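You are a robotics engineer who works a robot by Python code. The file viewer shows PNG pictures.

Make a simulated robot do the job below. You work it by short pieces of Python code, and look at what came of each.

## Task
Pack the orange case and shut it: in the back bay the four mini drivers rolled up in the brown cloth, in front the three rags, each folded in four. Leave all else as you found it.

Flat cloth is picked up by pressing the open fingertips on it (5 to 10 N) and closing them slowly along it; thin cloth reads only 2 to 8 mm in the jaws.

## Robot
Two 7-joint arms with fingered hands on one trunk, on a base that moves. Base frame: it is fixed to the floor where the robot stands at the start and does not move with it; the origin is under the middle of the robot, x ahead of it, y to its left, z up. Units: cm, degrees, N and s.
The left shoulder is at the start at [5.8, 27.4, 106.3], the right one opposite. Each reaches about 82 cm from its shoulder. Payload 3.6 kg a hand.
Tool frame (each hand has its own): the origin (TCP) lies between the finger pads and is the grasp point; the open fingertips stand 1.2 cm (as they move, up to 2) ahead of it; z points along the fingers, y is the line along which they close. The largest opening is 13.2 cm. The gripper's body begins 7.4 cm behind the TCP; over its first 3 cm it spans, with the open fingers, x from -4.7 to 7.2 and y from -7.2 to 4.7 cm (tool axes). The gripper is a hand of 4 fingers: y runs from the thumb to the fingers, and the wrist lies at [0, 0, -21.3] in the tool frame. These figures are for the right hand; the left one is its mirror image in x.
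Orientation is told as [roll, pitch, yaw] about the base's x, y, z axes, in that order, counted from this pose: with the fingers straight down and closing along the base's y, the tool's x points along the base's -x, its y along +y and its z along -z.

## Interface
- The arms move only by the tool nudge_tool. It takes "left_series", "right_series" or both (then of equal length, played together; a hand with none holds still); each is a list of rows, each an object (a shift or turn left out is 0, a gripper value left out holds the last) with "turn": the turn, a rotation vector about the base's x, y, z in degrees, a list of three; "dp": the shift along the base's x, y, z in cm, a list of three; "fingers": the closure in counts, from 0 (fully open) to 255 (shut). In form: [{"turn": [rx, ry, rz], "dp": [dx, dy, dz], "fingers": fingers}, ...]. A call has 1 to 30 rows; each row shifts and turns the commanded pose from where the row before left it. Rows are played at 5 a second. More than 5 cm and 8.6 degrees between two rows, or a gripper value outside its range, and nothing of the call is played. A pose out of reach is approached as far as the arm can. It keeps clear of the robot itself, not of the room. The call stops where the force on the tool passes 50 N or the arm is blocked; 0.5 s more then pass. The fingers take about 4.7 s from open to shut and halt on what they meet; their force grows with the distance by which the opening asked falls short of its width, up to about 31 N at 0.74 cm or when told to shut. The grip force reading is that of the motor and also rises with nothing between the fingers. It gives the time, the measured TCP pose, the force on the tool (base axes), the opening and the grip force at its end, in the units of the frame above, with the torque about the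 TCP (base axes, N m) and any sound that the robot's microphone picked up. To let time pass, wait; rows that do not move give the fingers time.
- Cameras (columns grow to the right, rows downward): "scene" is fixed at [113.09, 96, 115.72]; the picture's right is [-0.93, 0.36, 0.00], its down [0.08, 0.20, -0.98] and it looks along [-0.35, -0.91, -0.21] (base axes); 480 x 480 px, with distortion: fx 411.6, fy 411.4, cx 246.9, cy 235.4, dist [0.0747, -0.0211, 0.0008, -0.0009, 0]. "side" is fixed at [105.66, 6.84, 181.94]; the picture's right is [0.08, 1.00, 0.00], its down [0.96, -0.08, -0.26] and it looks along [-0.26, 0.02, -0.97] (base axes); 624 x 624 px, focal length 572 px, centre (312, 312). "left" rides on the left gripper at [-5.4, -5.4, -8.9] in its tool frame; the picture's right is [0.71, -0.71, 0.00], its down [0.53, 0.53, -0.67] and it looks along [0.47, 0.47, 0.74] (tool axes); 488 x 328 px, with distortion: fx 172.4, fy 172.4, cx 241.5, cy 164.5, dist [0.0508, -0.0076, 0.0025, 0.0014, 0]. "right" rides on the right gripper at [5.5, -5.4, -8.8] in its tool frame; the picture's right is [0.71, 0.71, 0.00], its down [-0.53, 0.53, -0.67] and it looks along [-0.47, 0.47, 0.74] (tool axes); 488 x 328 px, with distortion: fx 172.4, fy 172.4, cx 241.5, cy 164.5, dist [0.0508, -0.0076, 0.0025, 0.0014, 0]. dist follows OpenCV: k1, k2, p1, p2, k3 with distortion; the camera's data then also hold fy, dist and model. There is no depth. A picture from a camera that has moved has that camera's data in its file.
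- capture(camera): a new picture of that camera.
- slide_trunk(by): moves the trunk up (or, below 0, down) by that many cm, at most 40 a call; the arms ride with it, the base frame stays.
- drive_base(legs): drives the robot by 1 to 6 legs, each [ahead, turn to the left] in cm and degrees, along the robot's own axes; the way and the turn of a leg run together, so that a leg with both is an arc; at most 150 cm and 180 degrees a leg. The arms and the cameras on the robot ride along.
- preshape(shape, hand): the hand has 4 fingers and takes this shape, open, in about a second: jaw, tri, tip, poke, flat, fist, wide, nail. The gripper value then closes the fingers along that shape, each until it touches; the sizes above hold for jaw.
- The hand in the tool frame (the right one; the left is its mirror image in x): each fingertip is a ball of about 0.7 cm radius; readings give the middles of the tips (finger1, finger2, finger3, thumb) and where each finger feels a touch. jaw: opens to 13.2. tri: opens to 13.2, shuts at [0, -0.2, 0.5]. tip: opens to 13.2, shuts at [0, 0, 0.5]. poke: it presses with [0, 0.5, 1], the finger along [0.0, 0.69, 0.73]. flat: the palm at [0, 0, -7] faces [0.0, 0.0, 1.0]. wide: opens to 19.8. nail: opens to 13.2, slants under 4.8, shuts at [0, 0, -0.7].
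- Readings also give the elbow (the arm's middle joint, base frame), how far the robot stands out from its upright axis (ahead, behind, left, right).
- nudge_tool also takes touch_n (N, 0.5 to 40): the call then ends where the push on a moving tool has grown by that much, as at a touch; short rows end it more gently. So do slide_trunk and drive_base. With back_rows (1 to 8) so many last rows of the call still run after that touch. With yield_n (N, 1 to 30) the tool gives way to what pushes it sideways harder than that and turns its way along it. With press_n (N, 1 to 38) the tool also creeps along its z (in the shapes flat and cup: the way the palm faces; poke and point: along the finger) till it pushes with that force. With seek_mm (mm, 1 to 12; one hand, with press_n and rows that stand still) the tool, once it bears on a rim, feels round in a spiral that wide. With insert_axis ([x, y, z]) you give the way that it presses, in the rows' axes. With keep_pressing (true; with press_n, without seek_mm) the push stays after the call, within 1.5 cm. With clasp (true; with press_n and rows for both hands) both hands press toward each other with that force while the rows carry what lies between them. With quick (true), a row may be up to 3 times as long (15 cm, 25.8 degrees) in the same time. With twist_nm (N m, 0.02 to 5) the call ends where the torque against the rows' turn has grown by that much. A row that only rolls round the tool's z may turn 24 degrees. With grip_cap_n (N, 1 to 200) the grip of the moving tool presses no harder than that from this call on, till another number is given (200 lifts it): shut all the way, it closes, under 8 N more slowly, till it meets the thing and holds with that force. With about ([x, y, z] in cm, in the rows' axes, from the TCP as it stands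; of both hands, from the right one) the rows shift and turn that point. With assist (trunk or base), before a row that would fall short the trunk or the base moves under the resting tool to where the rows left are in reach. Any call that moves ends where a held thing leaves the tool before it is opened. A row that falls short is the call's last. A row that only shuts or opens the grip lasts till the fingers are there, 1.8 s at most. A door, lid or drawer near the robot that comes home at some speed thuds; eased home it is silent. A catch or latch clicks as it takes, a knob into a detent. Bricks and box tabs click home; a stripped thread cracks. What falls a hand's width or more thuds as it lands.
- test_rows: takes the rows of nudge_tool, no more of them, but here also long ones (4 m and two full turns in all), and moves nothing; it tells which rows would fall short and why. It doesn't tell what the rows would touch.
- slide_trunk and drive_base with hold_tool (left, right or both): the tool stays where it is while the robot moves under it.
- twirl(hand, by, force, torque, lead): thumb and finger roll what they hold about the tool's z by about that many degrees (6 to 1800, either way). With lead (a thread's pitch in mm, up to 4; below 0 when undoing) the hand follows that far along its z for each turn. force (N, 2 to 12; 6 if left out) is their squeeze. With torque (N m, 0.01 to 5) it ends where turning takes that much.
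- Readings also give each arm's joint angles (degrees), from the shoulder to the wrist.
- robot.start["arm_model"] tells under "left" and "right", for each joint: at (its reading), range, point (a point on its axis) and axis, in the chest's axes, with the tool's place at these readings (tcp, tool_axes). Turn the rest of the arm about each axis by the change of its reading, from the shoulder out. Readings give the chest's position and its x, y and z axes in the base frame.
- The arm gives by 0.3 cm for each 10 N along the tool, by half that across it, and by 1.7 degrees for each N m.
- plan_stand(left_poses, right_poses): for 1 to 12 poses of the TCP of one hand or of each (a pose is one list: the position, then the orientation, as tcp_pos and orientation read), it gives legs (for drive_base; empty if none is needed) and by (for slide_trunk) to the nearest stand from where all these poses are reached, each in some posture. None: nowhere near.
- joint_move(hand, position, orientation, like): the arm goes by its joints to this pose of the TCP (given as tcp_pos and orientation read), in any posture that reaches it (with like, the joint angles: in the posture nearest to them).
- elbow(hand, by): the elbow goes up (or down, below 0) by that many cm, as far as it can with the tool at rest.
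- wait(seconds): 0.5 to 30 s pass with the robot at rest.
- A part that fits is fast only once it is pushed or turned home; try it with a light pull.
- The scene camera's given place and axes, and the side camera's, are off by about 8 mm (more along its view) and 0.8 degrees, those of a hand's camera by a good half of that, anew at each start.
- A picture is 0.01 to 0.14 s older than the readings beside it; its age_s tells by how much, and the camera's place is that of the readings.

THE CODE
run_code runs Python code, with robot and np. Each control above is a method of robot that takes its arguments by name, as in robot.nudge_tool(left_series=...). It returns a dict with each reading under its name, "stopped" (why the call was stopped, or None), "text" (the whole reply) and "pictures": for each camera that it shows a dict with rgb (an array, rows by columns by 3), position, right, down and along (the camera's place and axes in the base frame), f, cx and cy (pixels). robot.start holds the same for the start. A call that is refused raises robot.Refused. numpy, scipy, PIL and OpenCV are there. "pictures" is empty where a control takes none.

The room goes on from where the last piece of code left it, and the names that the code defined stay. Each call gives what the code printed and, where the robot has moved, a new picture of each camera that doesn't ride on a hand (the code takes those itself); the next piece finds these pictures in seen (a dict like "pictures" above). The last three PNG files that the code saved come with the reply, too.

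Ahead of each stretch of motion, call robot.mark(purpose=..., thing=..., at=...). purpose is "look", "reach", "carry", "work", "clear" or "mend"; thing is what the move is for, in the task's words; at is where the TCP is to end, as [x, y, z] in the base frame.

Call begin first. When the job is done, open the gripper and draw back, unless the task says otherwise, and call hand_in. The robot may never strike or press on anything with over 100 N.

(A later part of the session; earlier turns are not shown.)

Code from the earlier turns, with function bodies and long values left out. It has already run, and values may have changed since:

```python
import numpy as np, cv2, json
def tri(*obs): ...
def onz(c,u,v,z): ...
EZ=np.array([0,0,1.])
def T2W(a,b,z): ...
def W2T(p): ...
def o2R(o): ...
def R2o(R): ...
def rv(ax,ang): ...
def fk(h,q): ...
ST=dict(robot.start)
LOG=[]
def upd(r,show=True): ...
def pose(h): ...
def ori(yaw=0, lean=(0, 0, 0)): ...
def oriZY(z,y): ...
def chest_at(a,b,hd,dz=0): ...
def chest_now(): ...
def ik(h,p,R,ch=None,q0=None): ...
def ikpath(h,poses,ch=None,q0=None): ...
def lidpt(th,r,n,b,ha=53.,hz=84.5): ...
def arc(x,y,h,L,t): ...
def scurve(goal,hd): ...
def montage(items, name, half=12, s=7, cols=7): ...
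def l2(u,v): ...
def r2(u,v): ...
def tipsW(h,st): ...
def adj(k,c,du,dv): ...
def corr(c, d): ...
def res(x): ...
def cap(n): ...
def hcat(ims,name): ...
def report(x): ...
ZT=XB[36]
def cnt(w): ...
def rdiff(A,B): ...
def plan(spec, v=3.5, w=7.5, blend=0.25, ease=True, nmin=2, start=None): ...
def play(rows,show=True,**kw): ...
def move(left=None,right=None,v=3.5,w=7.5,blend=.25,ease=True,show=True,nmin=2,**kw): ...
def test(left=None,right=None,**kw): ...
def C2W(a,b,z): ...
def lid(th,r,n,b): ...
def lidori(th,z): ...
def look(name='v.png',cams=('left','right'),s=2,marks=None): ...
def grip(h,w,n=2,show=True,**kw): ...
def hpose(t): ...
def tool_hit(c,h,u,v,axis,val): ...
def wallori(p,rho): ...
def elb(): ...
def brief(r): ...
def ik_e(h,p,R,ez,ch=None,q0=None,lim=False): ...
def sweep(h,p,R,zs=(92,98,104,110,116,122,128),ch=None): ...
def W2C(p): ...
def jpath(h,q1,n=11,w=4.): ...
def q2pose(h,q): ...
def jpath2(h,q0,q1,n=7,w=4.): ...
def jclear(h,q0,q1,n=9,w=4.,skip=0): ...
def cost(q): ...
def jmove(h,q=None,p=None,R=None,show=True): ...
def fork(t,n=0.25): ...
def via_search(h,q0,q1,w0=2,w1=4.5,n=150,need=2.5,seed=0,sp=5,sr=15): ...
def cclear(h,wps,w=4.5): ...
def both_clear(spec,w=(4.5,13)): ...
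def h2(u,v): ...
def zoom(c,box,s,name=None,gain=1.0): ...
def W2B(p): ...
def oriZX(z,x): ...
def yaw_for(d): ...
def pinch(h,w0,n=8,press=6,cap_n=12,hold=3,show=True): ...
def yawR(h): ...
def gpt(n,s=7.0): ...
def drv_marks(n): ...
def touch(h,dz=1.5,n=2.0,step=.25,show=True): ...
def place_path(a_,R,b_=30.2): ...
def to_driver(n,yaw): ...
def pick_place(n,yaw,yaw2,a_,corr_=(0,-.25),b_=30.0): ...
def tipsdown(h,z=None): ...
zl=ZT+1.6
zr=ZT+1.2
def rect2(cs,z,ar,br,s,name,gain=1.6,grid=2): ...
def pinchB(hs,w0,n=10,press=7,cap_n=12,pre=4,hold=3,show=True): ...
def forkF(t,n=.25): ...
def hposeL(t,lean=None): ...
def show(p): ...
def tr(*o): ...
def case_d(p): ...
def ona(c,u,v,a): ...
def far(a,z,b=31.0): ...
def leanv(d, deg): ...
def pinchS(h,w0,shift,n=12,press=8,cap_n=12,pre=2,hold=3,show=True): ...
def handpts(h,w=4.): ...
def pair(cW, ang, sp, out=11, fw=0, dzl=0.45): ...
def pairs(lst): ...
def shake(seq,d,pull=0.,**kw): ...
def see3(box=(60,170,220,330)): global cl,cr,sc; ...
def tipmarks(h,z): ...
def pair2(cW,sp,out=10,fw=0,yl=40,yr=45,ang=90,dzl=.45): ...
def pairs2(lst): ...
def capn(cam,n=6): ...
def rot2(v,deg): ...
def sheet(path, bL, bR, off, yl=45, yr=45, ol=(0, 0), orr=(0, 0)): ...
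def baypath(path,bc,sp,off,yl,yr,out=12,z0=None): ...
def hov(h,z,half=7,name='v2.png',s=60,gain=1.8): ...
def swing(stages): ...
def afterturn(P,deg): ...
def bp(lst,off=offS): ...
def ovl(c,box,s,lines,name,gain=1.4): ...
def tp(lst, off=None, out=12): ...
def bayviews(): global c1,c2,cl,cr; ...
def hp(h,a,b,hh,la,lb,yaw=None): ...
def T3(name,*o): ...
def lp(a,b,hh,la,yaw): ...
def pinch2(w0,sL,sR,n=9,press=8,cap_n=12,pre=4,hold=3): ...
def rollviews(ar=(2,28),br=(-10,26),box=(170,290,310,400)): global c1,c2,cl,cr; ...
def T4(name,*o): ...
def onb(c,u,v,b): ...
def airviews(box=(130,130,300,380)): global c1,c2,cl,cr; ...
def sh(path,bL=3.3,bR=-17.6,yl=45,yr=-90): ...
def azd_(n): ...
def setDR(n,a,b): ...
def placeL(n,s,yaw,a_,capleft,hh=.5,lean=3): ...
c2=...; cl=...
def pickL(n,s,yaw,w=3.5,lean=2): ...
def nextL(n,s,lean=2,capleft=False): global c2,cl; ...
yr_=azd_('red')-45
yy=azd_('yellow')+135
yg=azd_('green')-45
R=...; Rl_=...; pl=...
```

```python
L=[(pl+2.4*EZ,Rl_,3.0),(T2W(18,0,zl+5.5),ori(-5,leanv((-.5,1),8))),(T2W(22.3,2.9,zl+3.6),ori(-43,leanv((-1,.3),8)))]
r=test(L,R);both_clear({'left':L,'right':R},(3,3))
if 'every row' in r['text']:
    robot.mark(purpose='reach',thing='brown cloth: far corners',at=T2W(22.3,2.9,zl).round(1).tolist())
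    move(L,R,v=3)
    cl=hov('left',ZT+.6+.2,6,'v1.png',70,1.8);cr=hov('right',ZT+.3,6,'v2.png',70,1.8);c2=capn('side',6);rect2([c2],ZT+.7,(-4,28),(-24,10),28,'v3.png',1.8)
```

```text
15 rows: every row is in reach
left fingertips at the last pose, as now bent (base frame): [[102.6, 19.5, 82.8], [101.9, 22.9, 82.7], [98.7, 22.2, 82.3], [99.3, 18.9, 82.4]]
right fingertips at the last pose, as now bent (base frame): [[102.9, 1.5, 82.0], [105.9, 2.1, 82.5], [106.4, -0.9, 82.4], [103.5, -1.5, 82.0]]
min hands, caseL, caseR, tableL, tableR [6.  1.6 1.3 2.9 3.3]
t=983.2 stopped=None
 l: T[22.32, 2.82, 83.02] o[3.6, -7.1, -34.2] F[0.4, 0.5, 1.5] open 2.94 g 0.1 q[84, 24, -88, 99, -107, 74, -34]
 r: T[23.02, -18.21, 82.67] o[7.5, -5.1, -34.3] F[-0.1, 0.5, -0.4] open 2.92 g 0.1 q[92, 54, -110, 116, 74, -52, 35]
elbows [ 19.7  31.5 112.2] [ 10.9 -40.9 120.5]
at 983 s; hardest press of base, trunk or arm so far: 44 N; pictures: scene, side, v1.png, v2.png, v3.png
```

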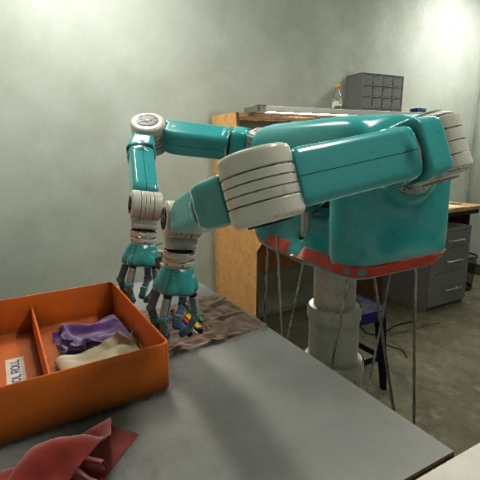

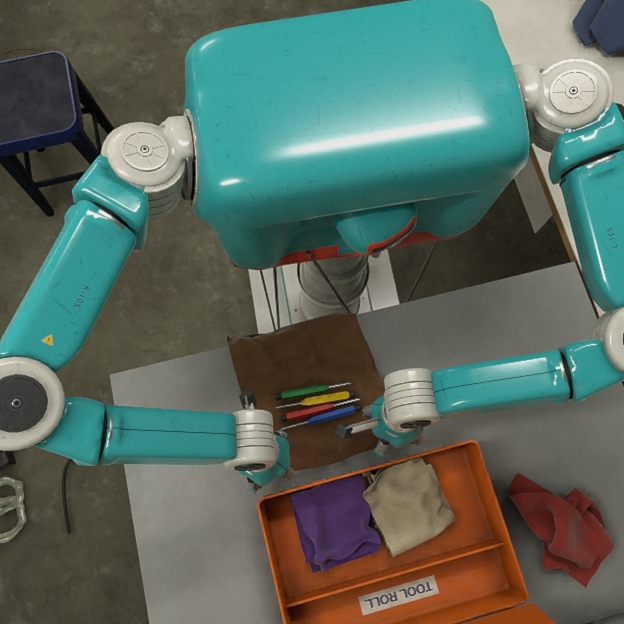

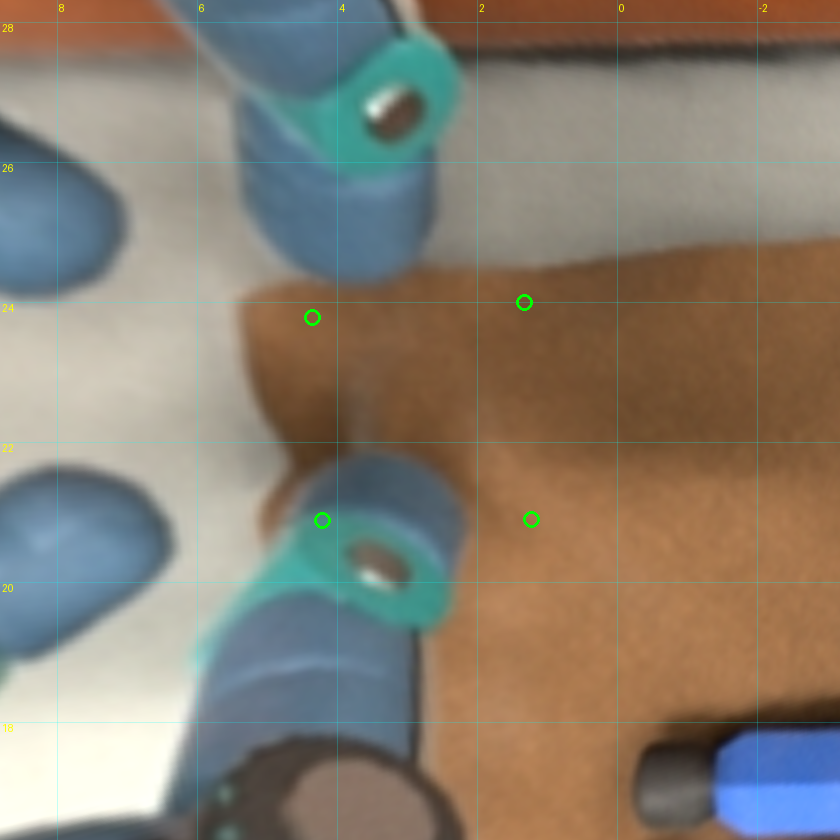

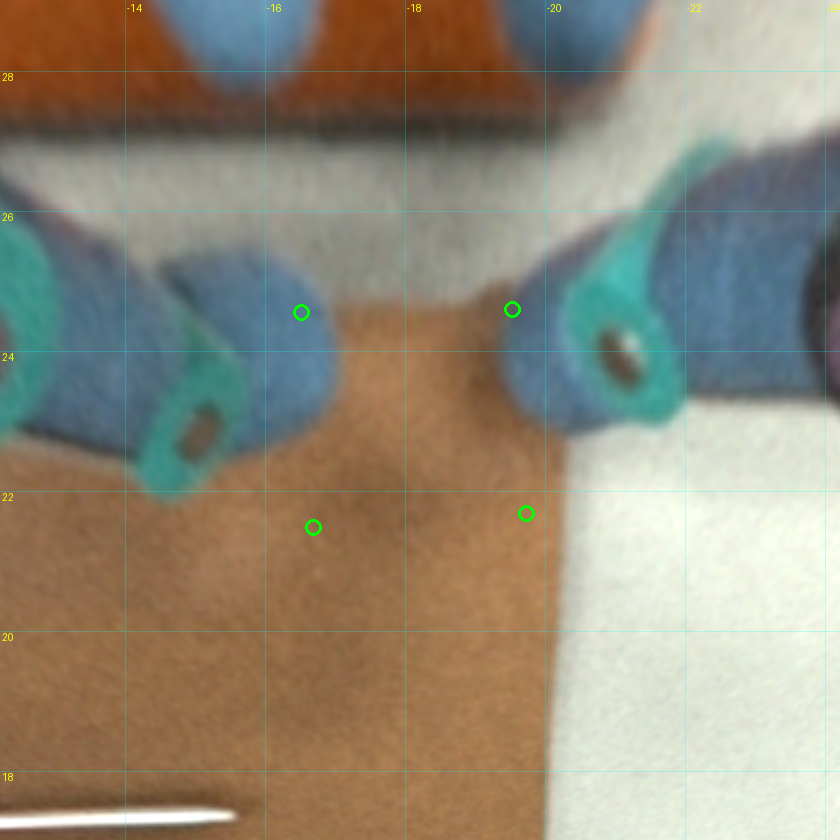

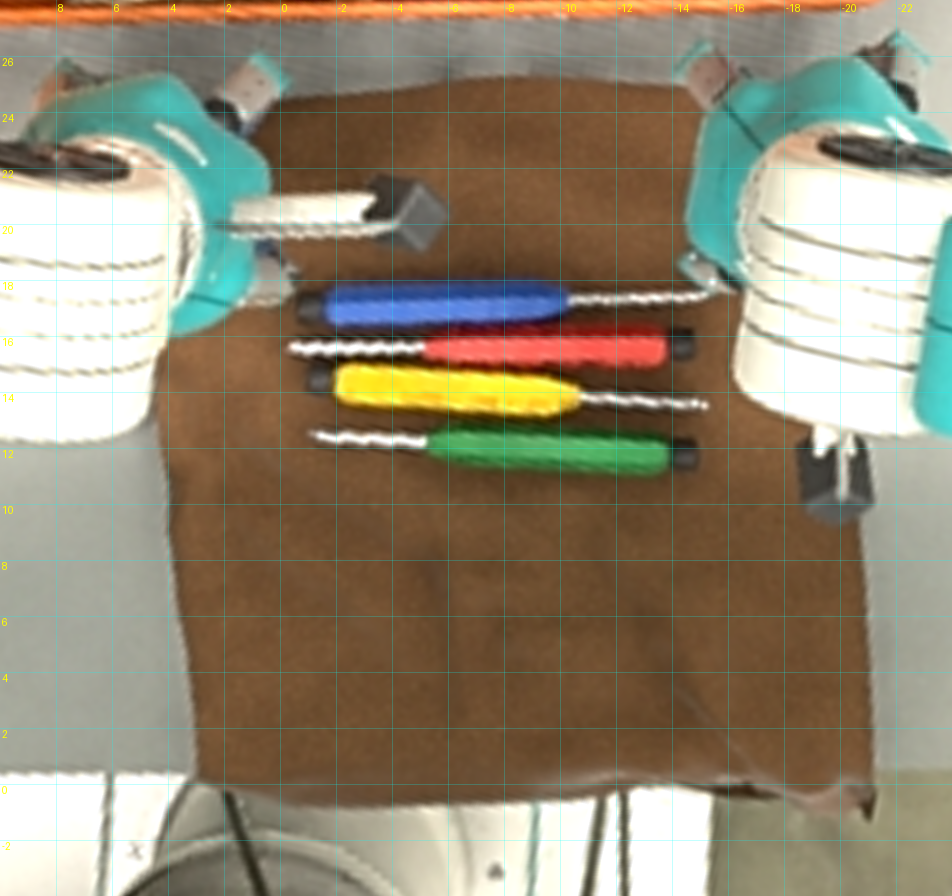

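```python
L=[(T2W(22.45,3.15,zl+.7),ori(-43,leanv((-1,.2),5)))];R=[(T2W(22.8,-18.3,zr+.7),ori(-44,leanv((-1,0),6)))]
both_clear({'left':L,'right':R},(3,3))
move(L,R,v=1.6,show=False)
L2=[(T2W(22.45,3.15,zl+.15),None)];R2=[(T2W(22.8,-18.3,zr+.1),None)]
move(L2,R2,v=.6)
pinch2(3.0,(-.25,-.2),(-.25,.2),n=10,cap_n=13)
print(ST['left_fingertips'],ST['right_fingertips'])
cl=hov('left',ZT+.9,6,'v1.png',70,2.0);cr=hov('right',ZT+.4,6,'v2.png',70,2.0);
```

```text
min hands, caseL, caseR, tableL, tableR [6.8 1.3 1.4 0.9 0.5]
t=985.3 stopped=None
 l: T[22.5, 3.11, 79.74] o[2.5, -4.4, -33.9] F[0.3, 1.0, 3.2] open 2.97 g 0.1 q[80, 22, -90, 94, -106, 72, -38]
 r: T[22.86, -18.28, 79.19] o[4.2, -4.5, -35.0] F[0.1, 0.3, 1.6] open 2.94 g 0.1 q[88, 50, -111, 110, 75, -52, 34]
elbows [ 19.3  31.  110.2] [ 12.  -39.6 118.1]
t=987.4 stopped=stopped in row 5 (right hand): the held thing left the tool; the commanded pose is now the measured one
 l: T[22.41, 3.03, 79.37] o[2.4, -4.3, -33.9] F[0.3, 0.1, 3.2] open 1.91 g 4.7 q[80, 22, -90, 94, -106, 72, -38]
 r: T[22.9, -18.19, 78.97] o[4.4, -4.5, -35.0] F[1.2, 1.5, 7.5] open 2.55 g 0.1 q[88, 49, -111, 110, 74, -52, 34]
  stopped in row 5 (right hand): the held thing left the tool; the commanded pose is now the measured one
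elbows [ 19.3  30.8 110. ] [ 12.  -39.6 117.9]
[[-1.0, -0.08, 0.14], [0.0, 1.05, 0.32], [1.04, -0.06, 0.18], [-0.02, -1.08, 0.28]] [[1.59, -0.02, 0.51], [0.02, 1.94, 0.43], [-1.99, -0.02, 0.51], [0.02, -1.61, 0.45]]
at 987 s; hardest press of base, trunk or arm so far: 44 N; pictures: scene, side, v1.png, v2.png
```

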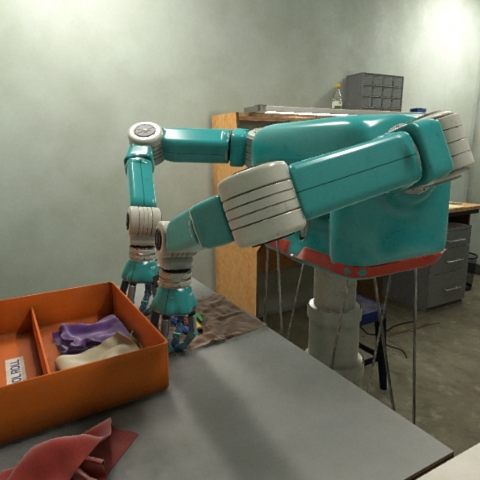

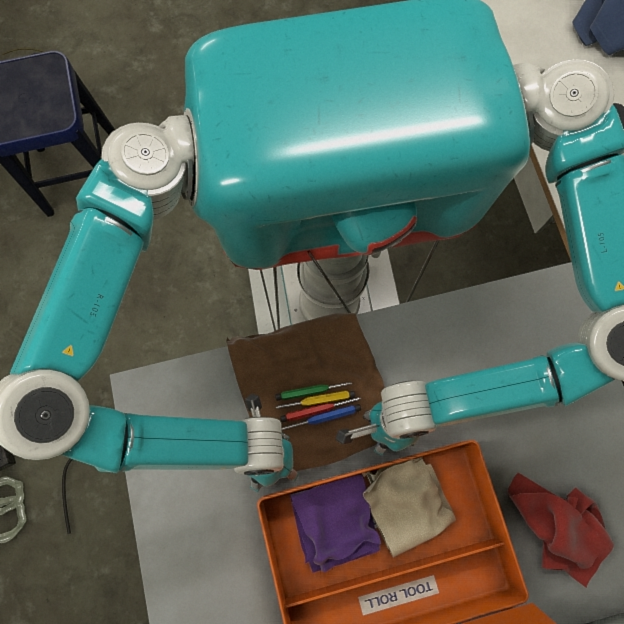

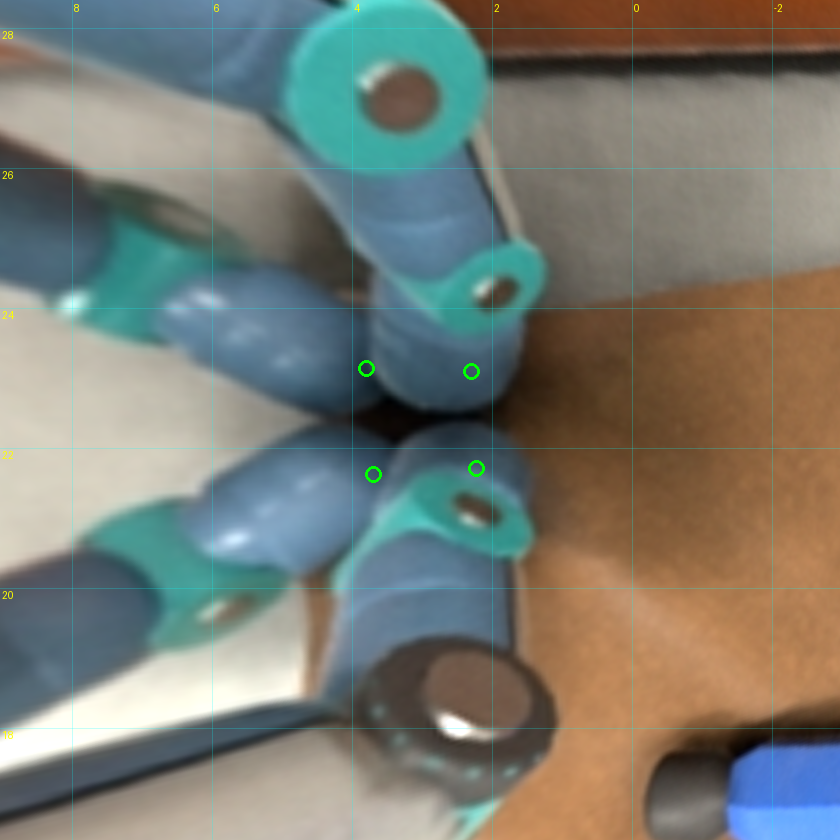

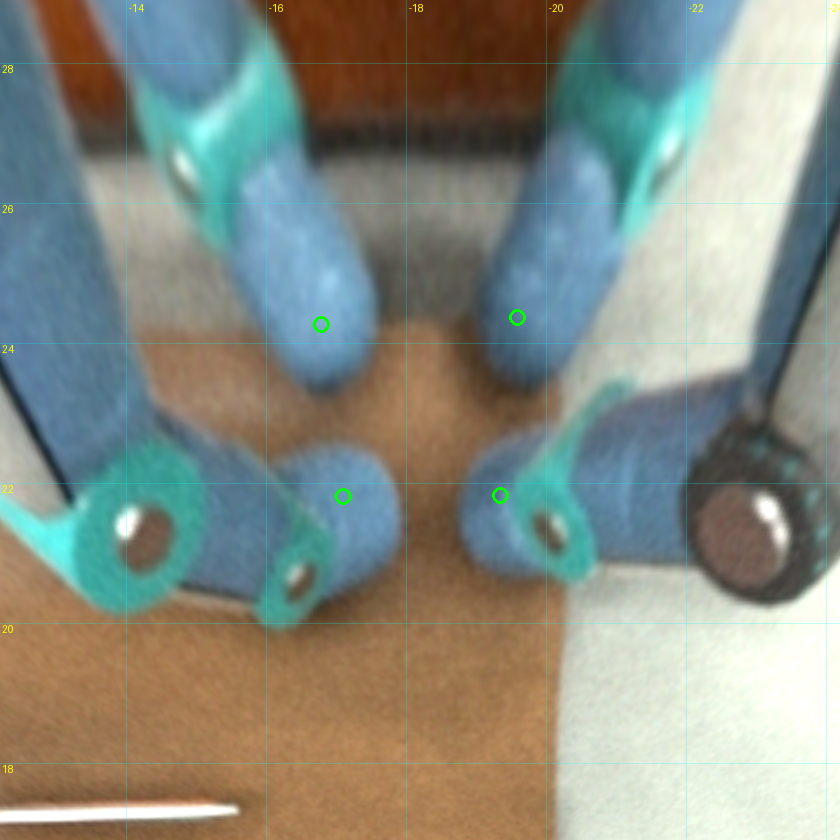

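```python
pinch2((1.9,2.5),(-.1,-.1),(-.2,.15),n=8,cap_n=13,pre=1)
print(ST['left_fingertips'],ST['right_fingertips'])
cl=hov('left',ZT+.9,6,'v1.png',70,2.0);cr=hov('right',ZT+.4,6,'v2.png',70,2.0);
```

```text
t=991.0 stopped=None
 l: T[22.3, 2.89, 79.27] o[2.4, -4.4, -34.0] F[1.4, 0.9, 6.9] open 1.13 g 12.8 q[80, 21, -90, 93, -107, 72, -38]
 r: T[22.72, -18.17, 78.61] o[4.4, -4.6, -34.9] F[0.6, -0.3, 7.8] open 1.5 g 13.0 q[88, 49, -111, 110, 74, -52, 35]
  left_mean force: [0.01, 0.85, 8.13]
  right_mean force: [0.86, -0.32, 8.01]
elbows [ 19.3  30.8 109.9] [ 12.1 -39.5 117.6]
[[-0.58, 0.0, 0.26], [0.03, 0.54, 0.15], [0.63, -0.04, 0.15], [-0.05, -0.61, 0.21]] [[0.65, -0.03, 0.07], [0.02, 0.71, 0.12], [-0.59, 0.04, 0.09], [-0.08, -0.6, 0.04]]
at 991 s; hardest press of base, trunk or arm so far: 44 N; pictures: scene, side, v1.png, v2.png
```

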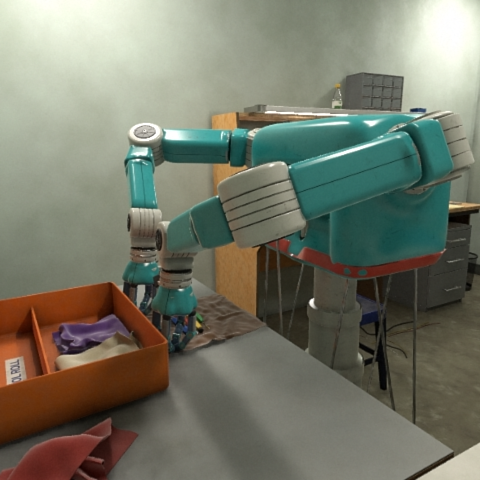

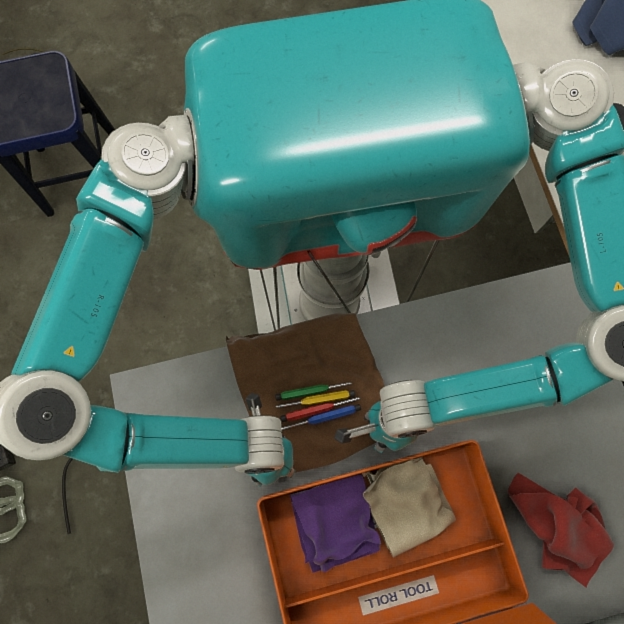

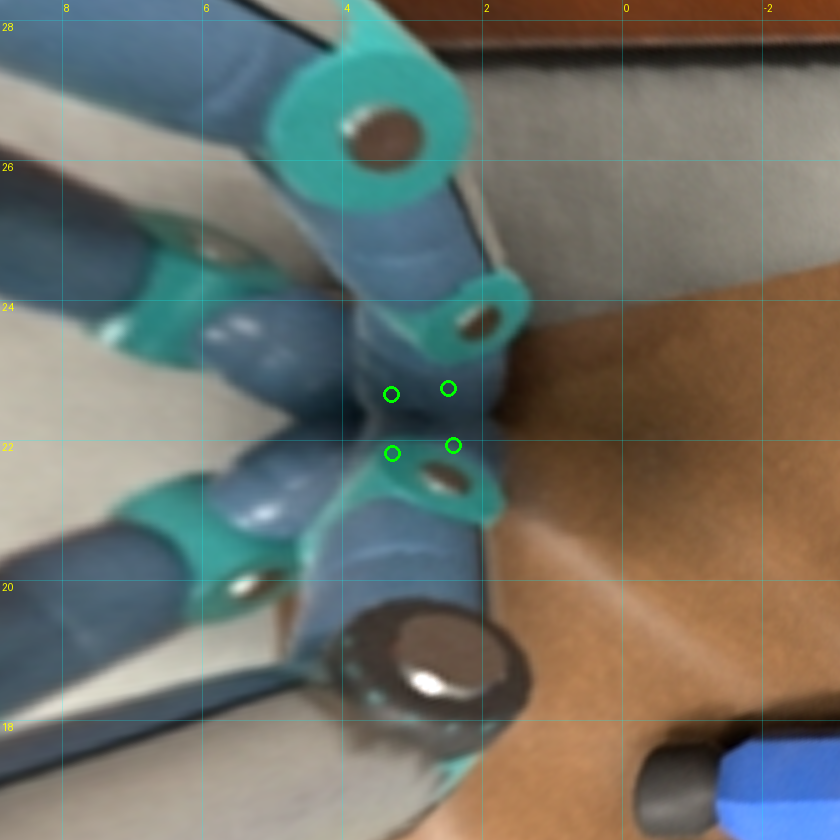

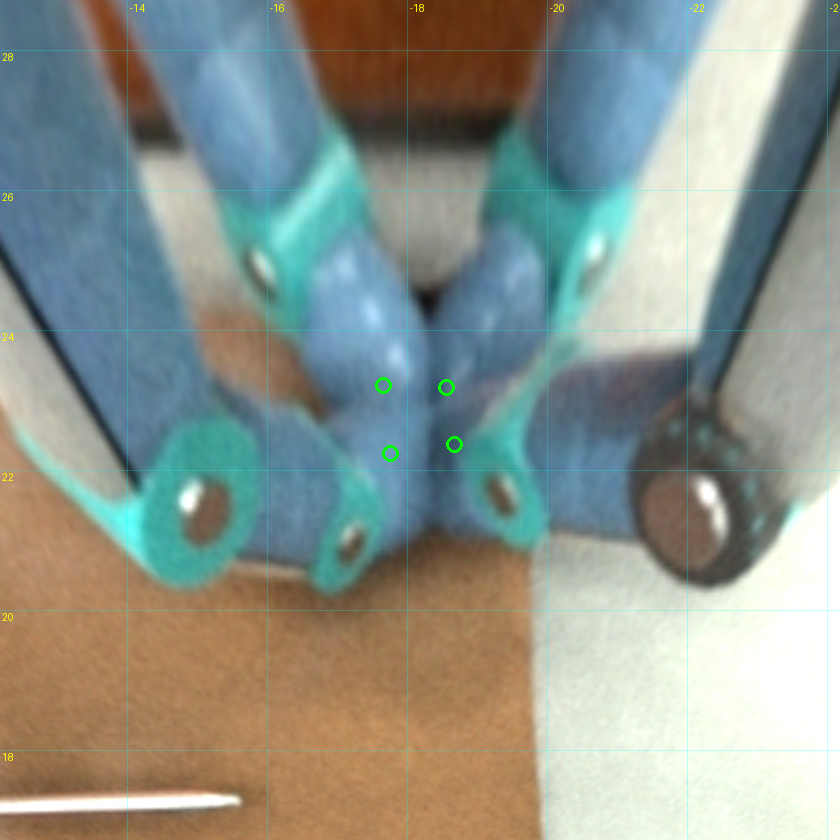

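```python
def fl(path,bL,bR,da=0.5,yl=-43,yr=-44):
    L=[];R=[]
    for a,h,fw in path:
        L.append((T2W(a-da/2,bL,zl+h),ori(yl,leanv((-fw,5),np.hypot(fw,5)))));R.append((T2W(a+da/2,bR,zr+h),ori(yr,leanv((-fw,-5),np.hypot(fw,5)))))
    return L,R
L,R=fl([(22.0,1.8,6),(20.2,3.9,10),(17.2,4.7,16),(14.4,3.9,22),(12.6,2.6,26)],3.0,-18.4)
r=test(L,R,v=1.3,w=4);both_clear({'left':L,'right':R},(1.2,1.5))
if 'every row' in r['text']:
    robot.mark(purpose='work',thing='brown cloth: fold the flap over the mini drivers',at=L[-1][0].round(1).tolist())
    move(L,R,v=1.3,w=4);rollviews((-4,28),(-24,12),(130,260,300,380))
```

```text
13 rows: every row is in reach
left fingertips at the last pose, as now bent (base frame): [[91.4, 19.1, 81.9], [91.2, 19.9, 81.8], [90.5, 19.8, 81.4], [90.6, 18.9, 81.5]]
right fingertips at the last pose, as now bent (base frame): [[94.1, -1.3, 81.0], [94.9, -1.1, 81.4], [95.0, -2.0, 81.3], [94.2, -2.1, 81.1]]
min hands, caseL, caseR, tableL, tableR [7.1 1.9 1.8 0.8 0.2]
t=992.0 stopped=stopped in row 4 (left hand): the held thing left the tool; the commanded pose is now the measured one
 l: T[21.31, 3.03, 81.53] o[0.9, -8.6, -33.9] F[0.5, 0.5, 1.3] open 0.3 g 0.1 q[81, 25, -89, 102, -110, 71, -33]
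 r: T[21.64, -18.33, 81.06] o[8.2, -1.4, -35.1] F[0.3, 0.6, -0.2] open 0.57 g 0.0 q[88, 55, -109, 116, 74, -49, 34]
  stopped in row 4 (left hand): the held thing left the tool; the commanded pose is now the measured one
elbows [ 19.5  32.7 111. ] [ 10.3 -42.1 119. ]
at 992 s; hardest press of base, trunk or arm so far: 44 N; pictures: scene, side, v1.png, v2.png, v3.png
```

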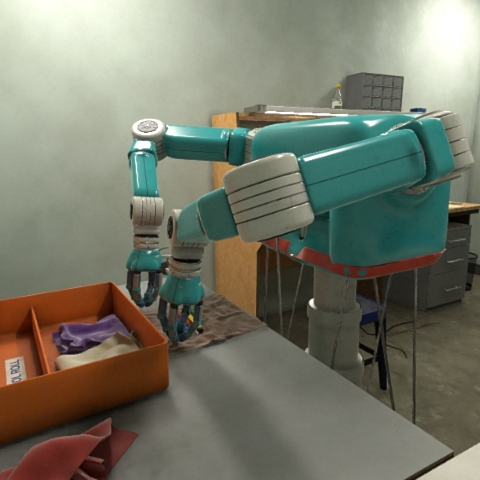

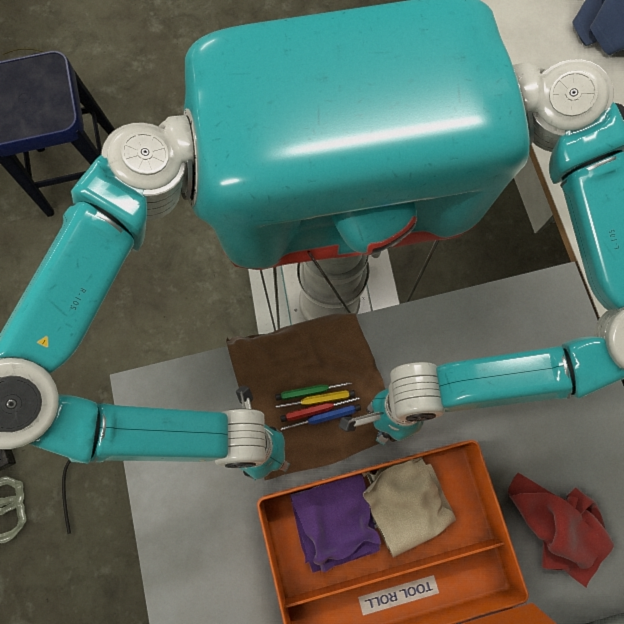

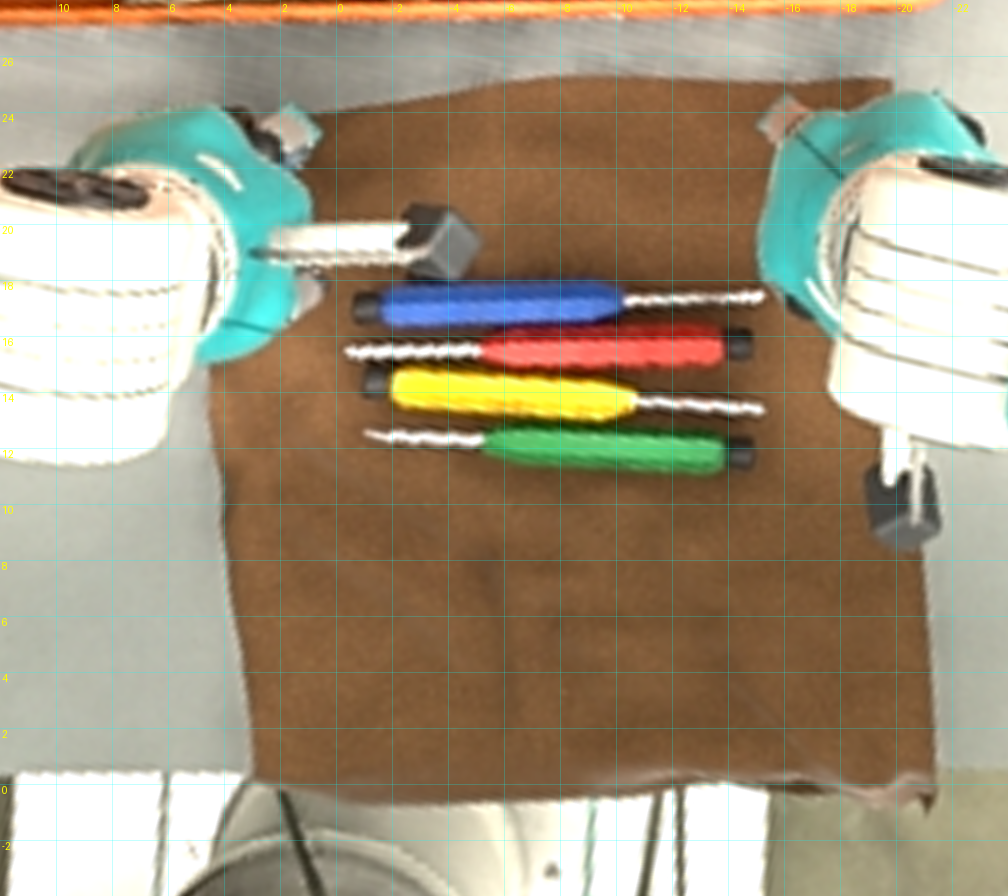

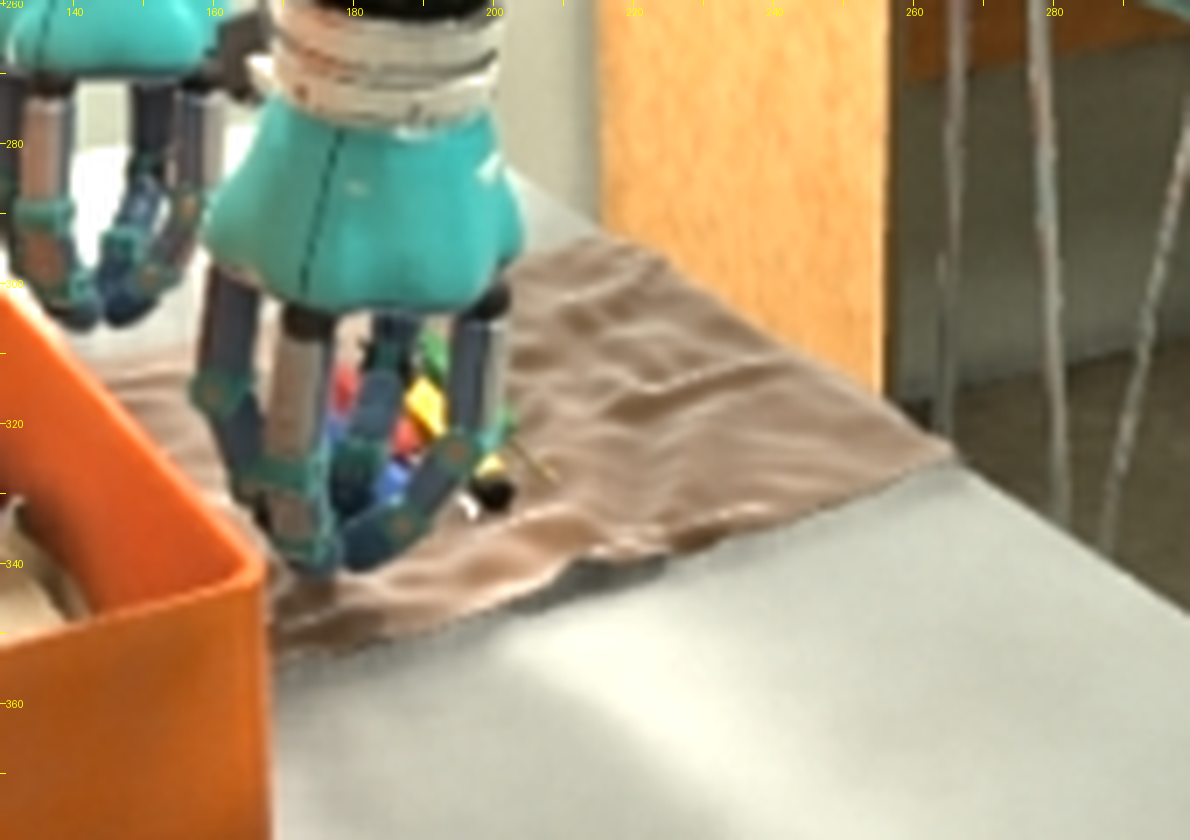

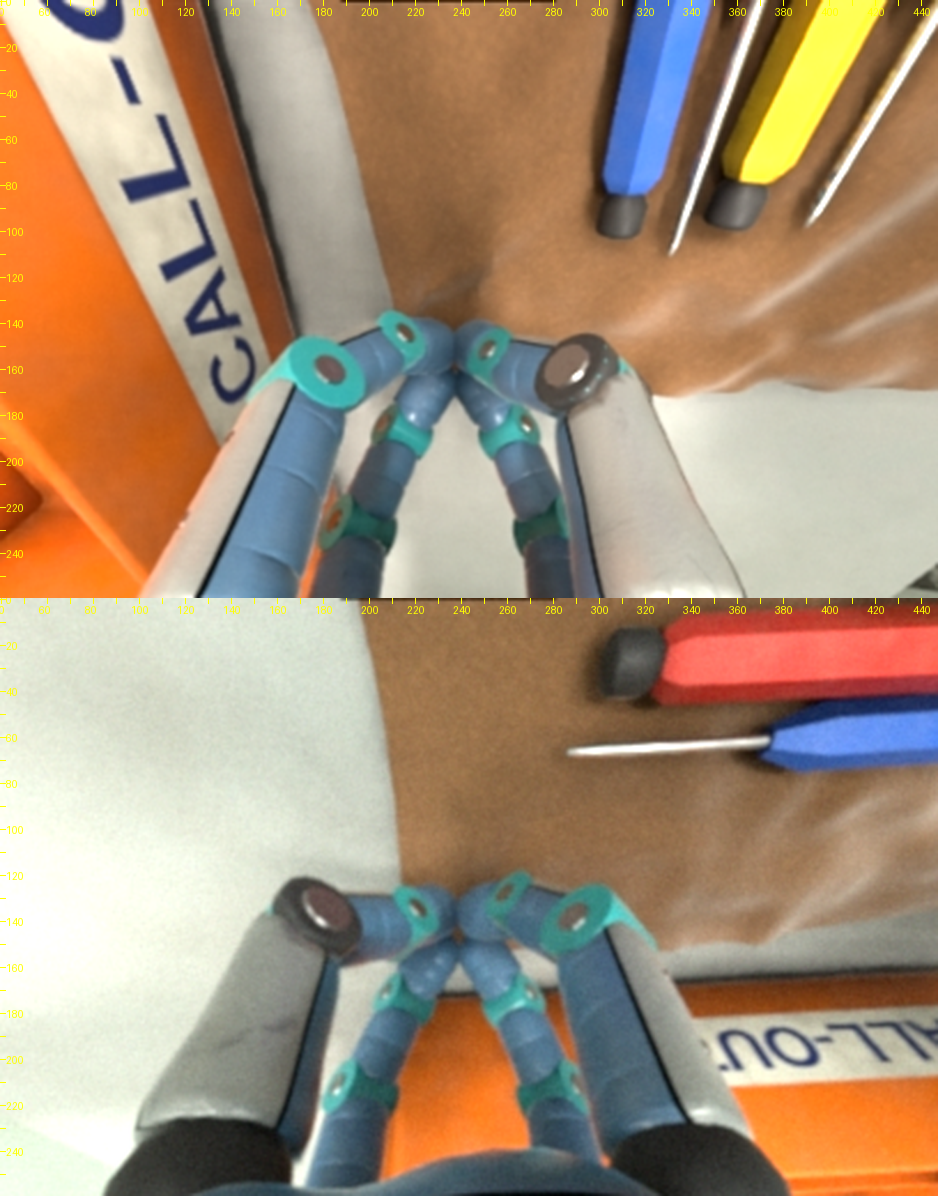

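```python
L=[(T2W(21.6,2.6,zl+3.0),ori(-43),4.2)];R=[(T2W(22.1,-17.7,zr+3.0),ori(-44),4.2)]
both_clear({'left':L+[(T2W(21.6,2.6,zl),None)],'right':R+[(T2W(22.2,-17.7,zr),None)]},(4.2,4.2))
robot.mark(purpose='mend',thing='brown cloth: pinch the far corners again',at=T2W(21.6,2.6,zl).round(1).tolist())
move(L,R,v=1.5,w=4,nmin=6)
cl=hov('left',ZT+.6+.2,6,'v1.png',70,1.8);cr=hov('right',ZT+.3,6,'v2.png',70,1.8)
for l in LOG:
    if 640<l.get('time',0)<800 and (7<l['left_force'][2] or 6<l['right_force'][2]): print(l['time'],W2T(np.array(l['left_tcp_pos'])).round(1),l['left_orientation'],l['left_opening'],l['left_fingertips'],'|',l['right_orientation'],l['right_opening'],l['right_fingertips'])
```

```text
min hands, caseL, caseR, tableL, tableR [ 5.4  1.4  1.1  0.4 -0. ]
t=993.7 stopped=None
 l: T[21.65, 2.59, 82.52] o[-0.2, -0.1, -33.8] F[1.0, 0.4, 1.1] open 4.14 g 0.0 q[83, 22, -87, 93, -98, 76, -41]
 r: T[22.09, -17.7, 82.11] o[0.1, 0.1, -34.8] F[0.0, 0.4, -0.3] open 4.12 g 0.1 q[91, 51, -108, 109, 88, -56, 26]
elbows [ 19.6  30.6 111.5] [ 11.9 -39.7 119.6]
662.3 [ 14.8 -11.6  79.5] [-0.4, -0.2, -34.0] 1.59 [[-1.17, -0.05, 0.31], [-0.03, 0.7, 0.22], [0.52, -0.05, -0.02], [-0.03, -0.89, 0.33]] | [8.2, 6.2, -26.8] 4.42 [[2.95, -0.03, 0.62], [0.02, 2.95, 0.51], [-2.98, 0.06, 0.45], [-0.02, -2.93, 0.55]]
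672.6 [ 14.7 -11.5  79.8] [-28.3, 9.9, -36.6] 1.38 [[-1.09, 0.02, 0.29], [-0.03, 0.7, 0.22], [0.34, 0.06, -0.03], [0.0, -0.77, 0.2]] | [-0.1, 0.0, -29.9] 1.89 [[0.97, 0.03, 0.22], [-0.01, 1.02, 0.23], [-1.02, 0.07, 0.2], [-0.11, -1.09, 0.2]]
790.4 [20.2 13.9 79.3] [0.0, 0.0, 105.7] 1.27 [[-0.69, -0.09, 0.18], [-0.01, 0.48, 0.24], [0.7, 0.02, 0.32], [0.06, -0.94, 0.34]] | [-0.2, 0.0, 29.9] 1.56 [[0.9, 0.03, 0.21], [-0.02, 0.87, 0.18], [-0.83, 0.07, 0.19], [-0.03, -0.97, 0.32]]
at 994 s; hardest press of base, trunk or arm so far: 44 N; pictures: scene, side, v1.png, v2.png
```

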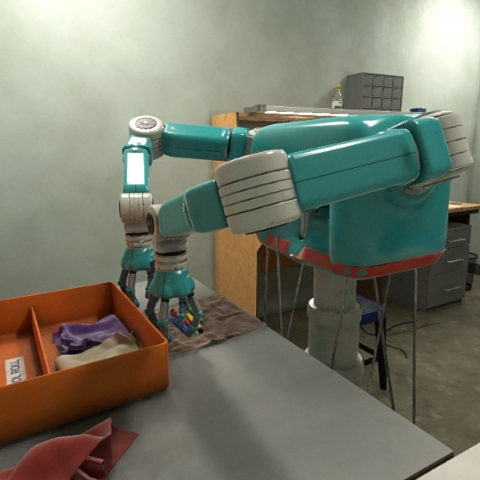

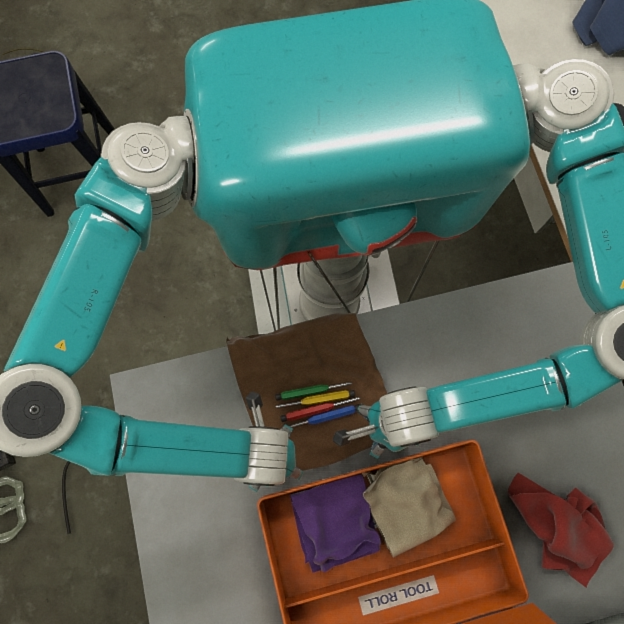

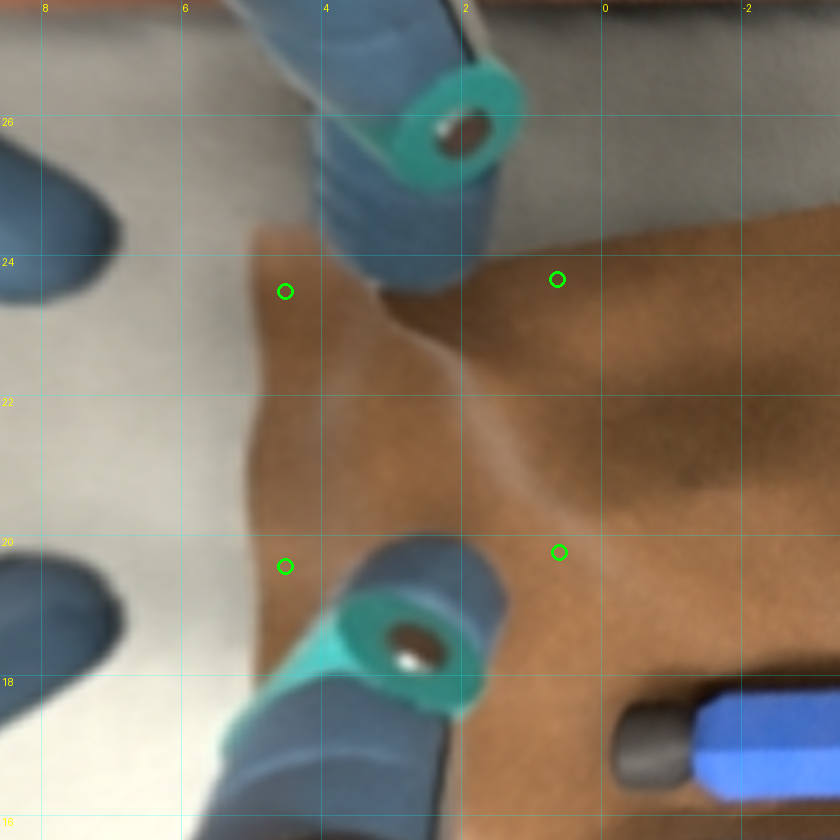

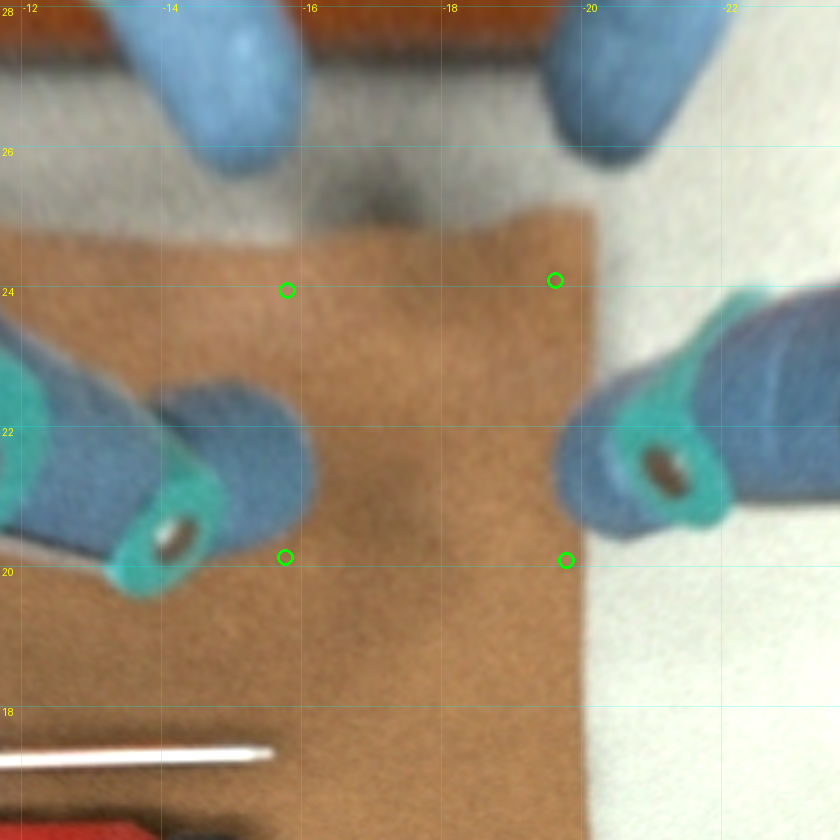

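```python
L=[(T2W(21.5,2.6,zl+.15),ori(-43))];R=[(T2W(22.1,-17.6,zr+.1),ori(-44))]
move(L,R,v=1.0)
pinch2(4.15,(-.3,-.25),(-.3,.25),n=12,cap_n=13)
print(ST['left_fingertips'],ST['right_fingertips'])
cl=hov('left',ZT+.9,6,'v1.png',70,2.0);cr=hov('right',ZT+.4,6,'v2.png',70,2.0);
```

```text
t=995.0 stopped=None
 l: T[21.47, 2.63, 79.63] o[0.4, 0.1, -33.8] F[0.6, 1.0, 3.7] open 4.14 g 0.1 q[80, 20, -89, 91, -101, 74, -41]
 r: T[22.14, -17.63, 79.08] o[0.1, 0.1, -34.8] F[0.0, 0.5, 0.1] open 4.14 g 0.1 q[88, 48, -109, 107, 84, -54, 27]
elbows [ 19.3  30.  109.8] [ 12.4 -39.  117.5]
t=1002.8 stopped=None
 l: T[21.16, 2.37, 79.29] o[0.3, -0.1, -33.7] F[0.8, 1.9, 9.3] open 1.86 g 13.3 q[80, 19, -89, 90, -101, 73, -41]
 r: T[21.93, -17.41, 78.68] o[-0.1, -0.3, -34.8] F[1.0, 0.0, 5.7] open 1.54 g 12.6 q[87, 47, -108, 106, 84, -55, 28]
  left_mean force: [0.95, 1.32, 8.23]
  right_mean force: [0.08, -1.13, 8.14]
elbows [ 19.2  29.7 109.6] [ 12.5 -38.8 117.1]
[[-0.77, -0.02, 0.2], [0.01, 0.92, 0.1], [0.95, 0.01, 0.13], [0.0, -1.01, 0.18]] [[0.57, 0.0, 0.01], [-0.04, 0.65, 0.11], [-0.81, -0.05, 0.27], [0.03, -0.82, 0.18]]
at 1003 s; hardest press of base, trunk or arm so far: 44 N; pictures: scene, side, v1.png, v2.png
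```

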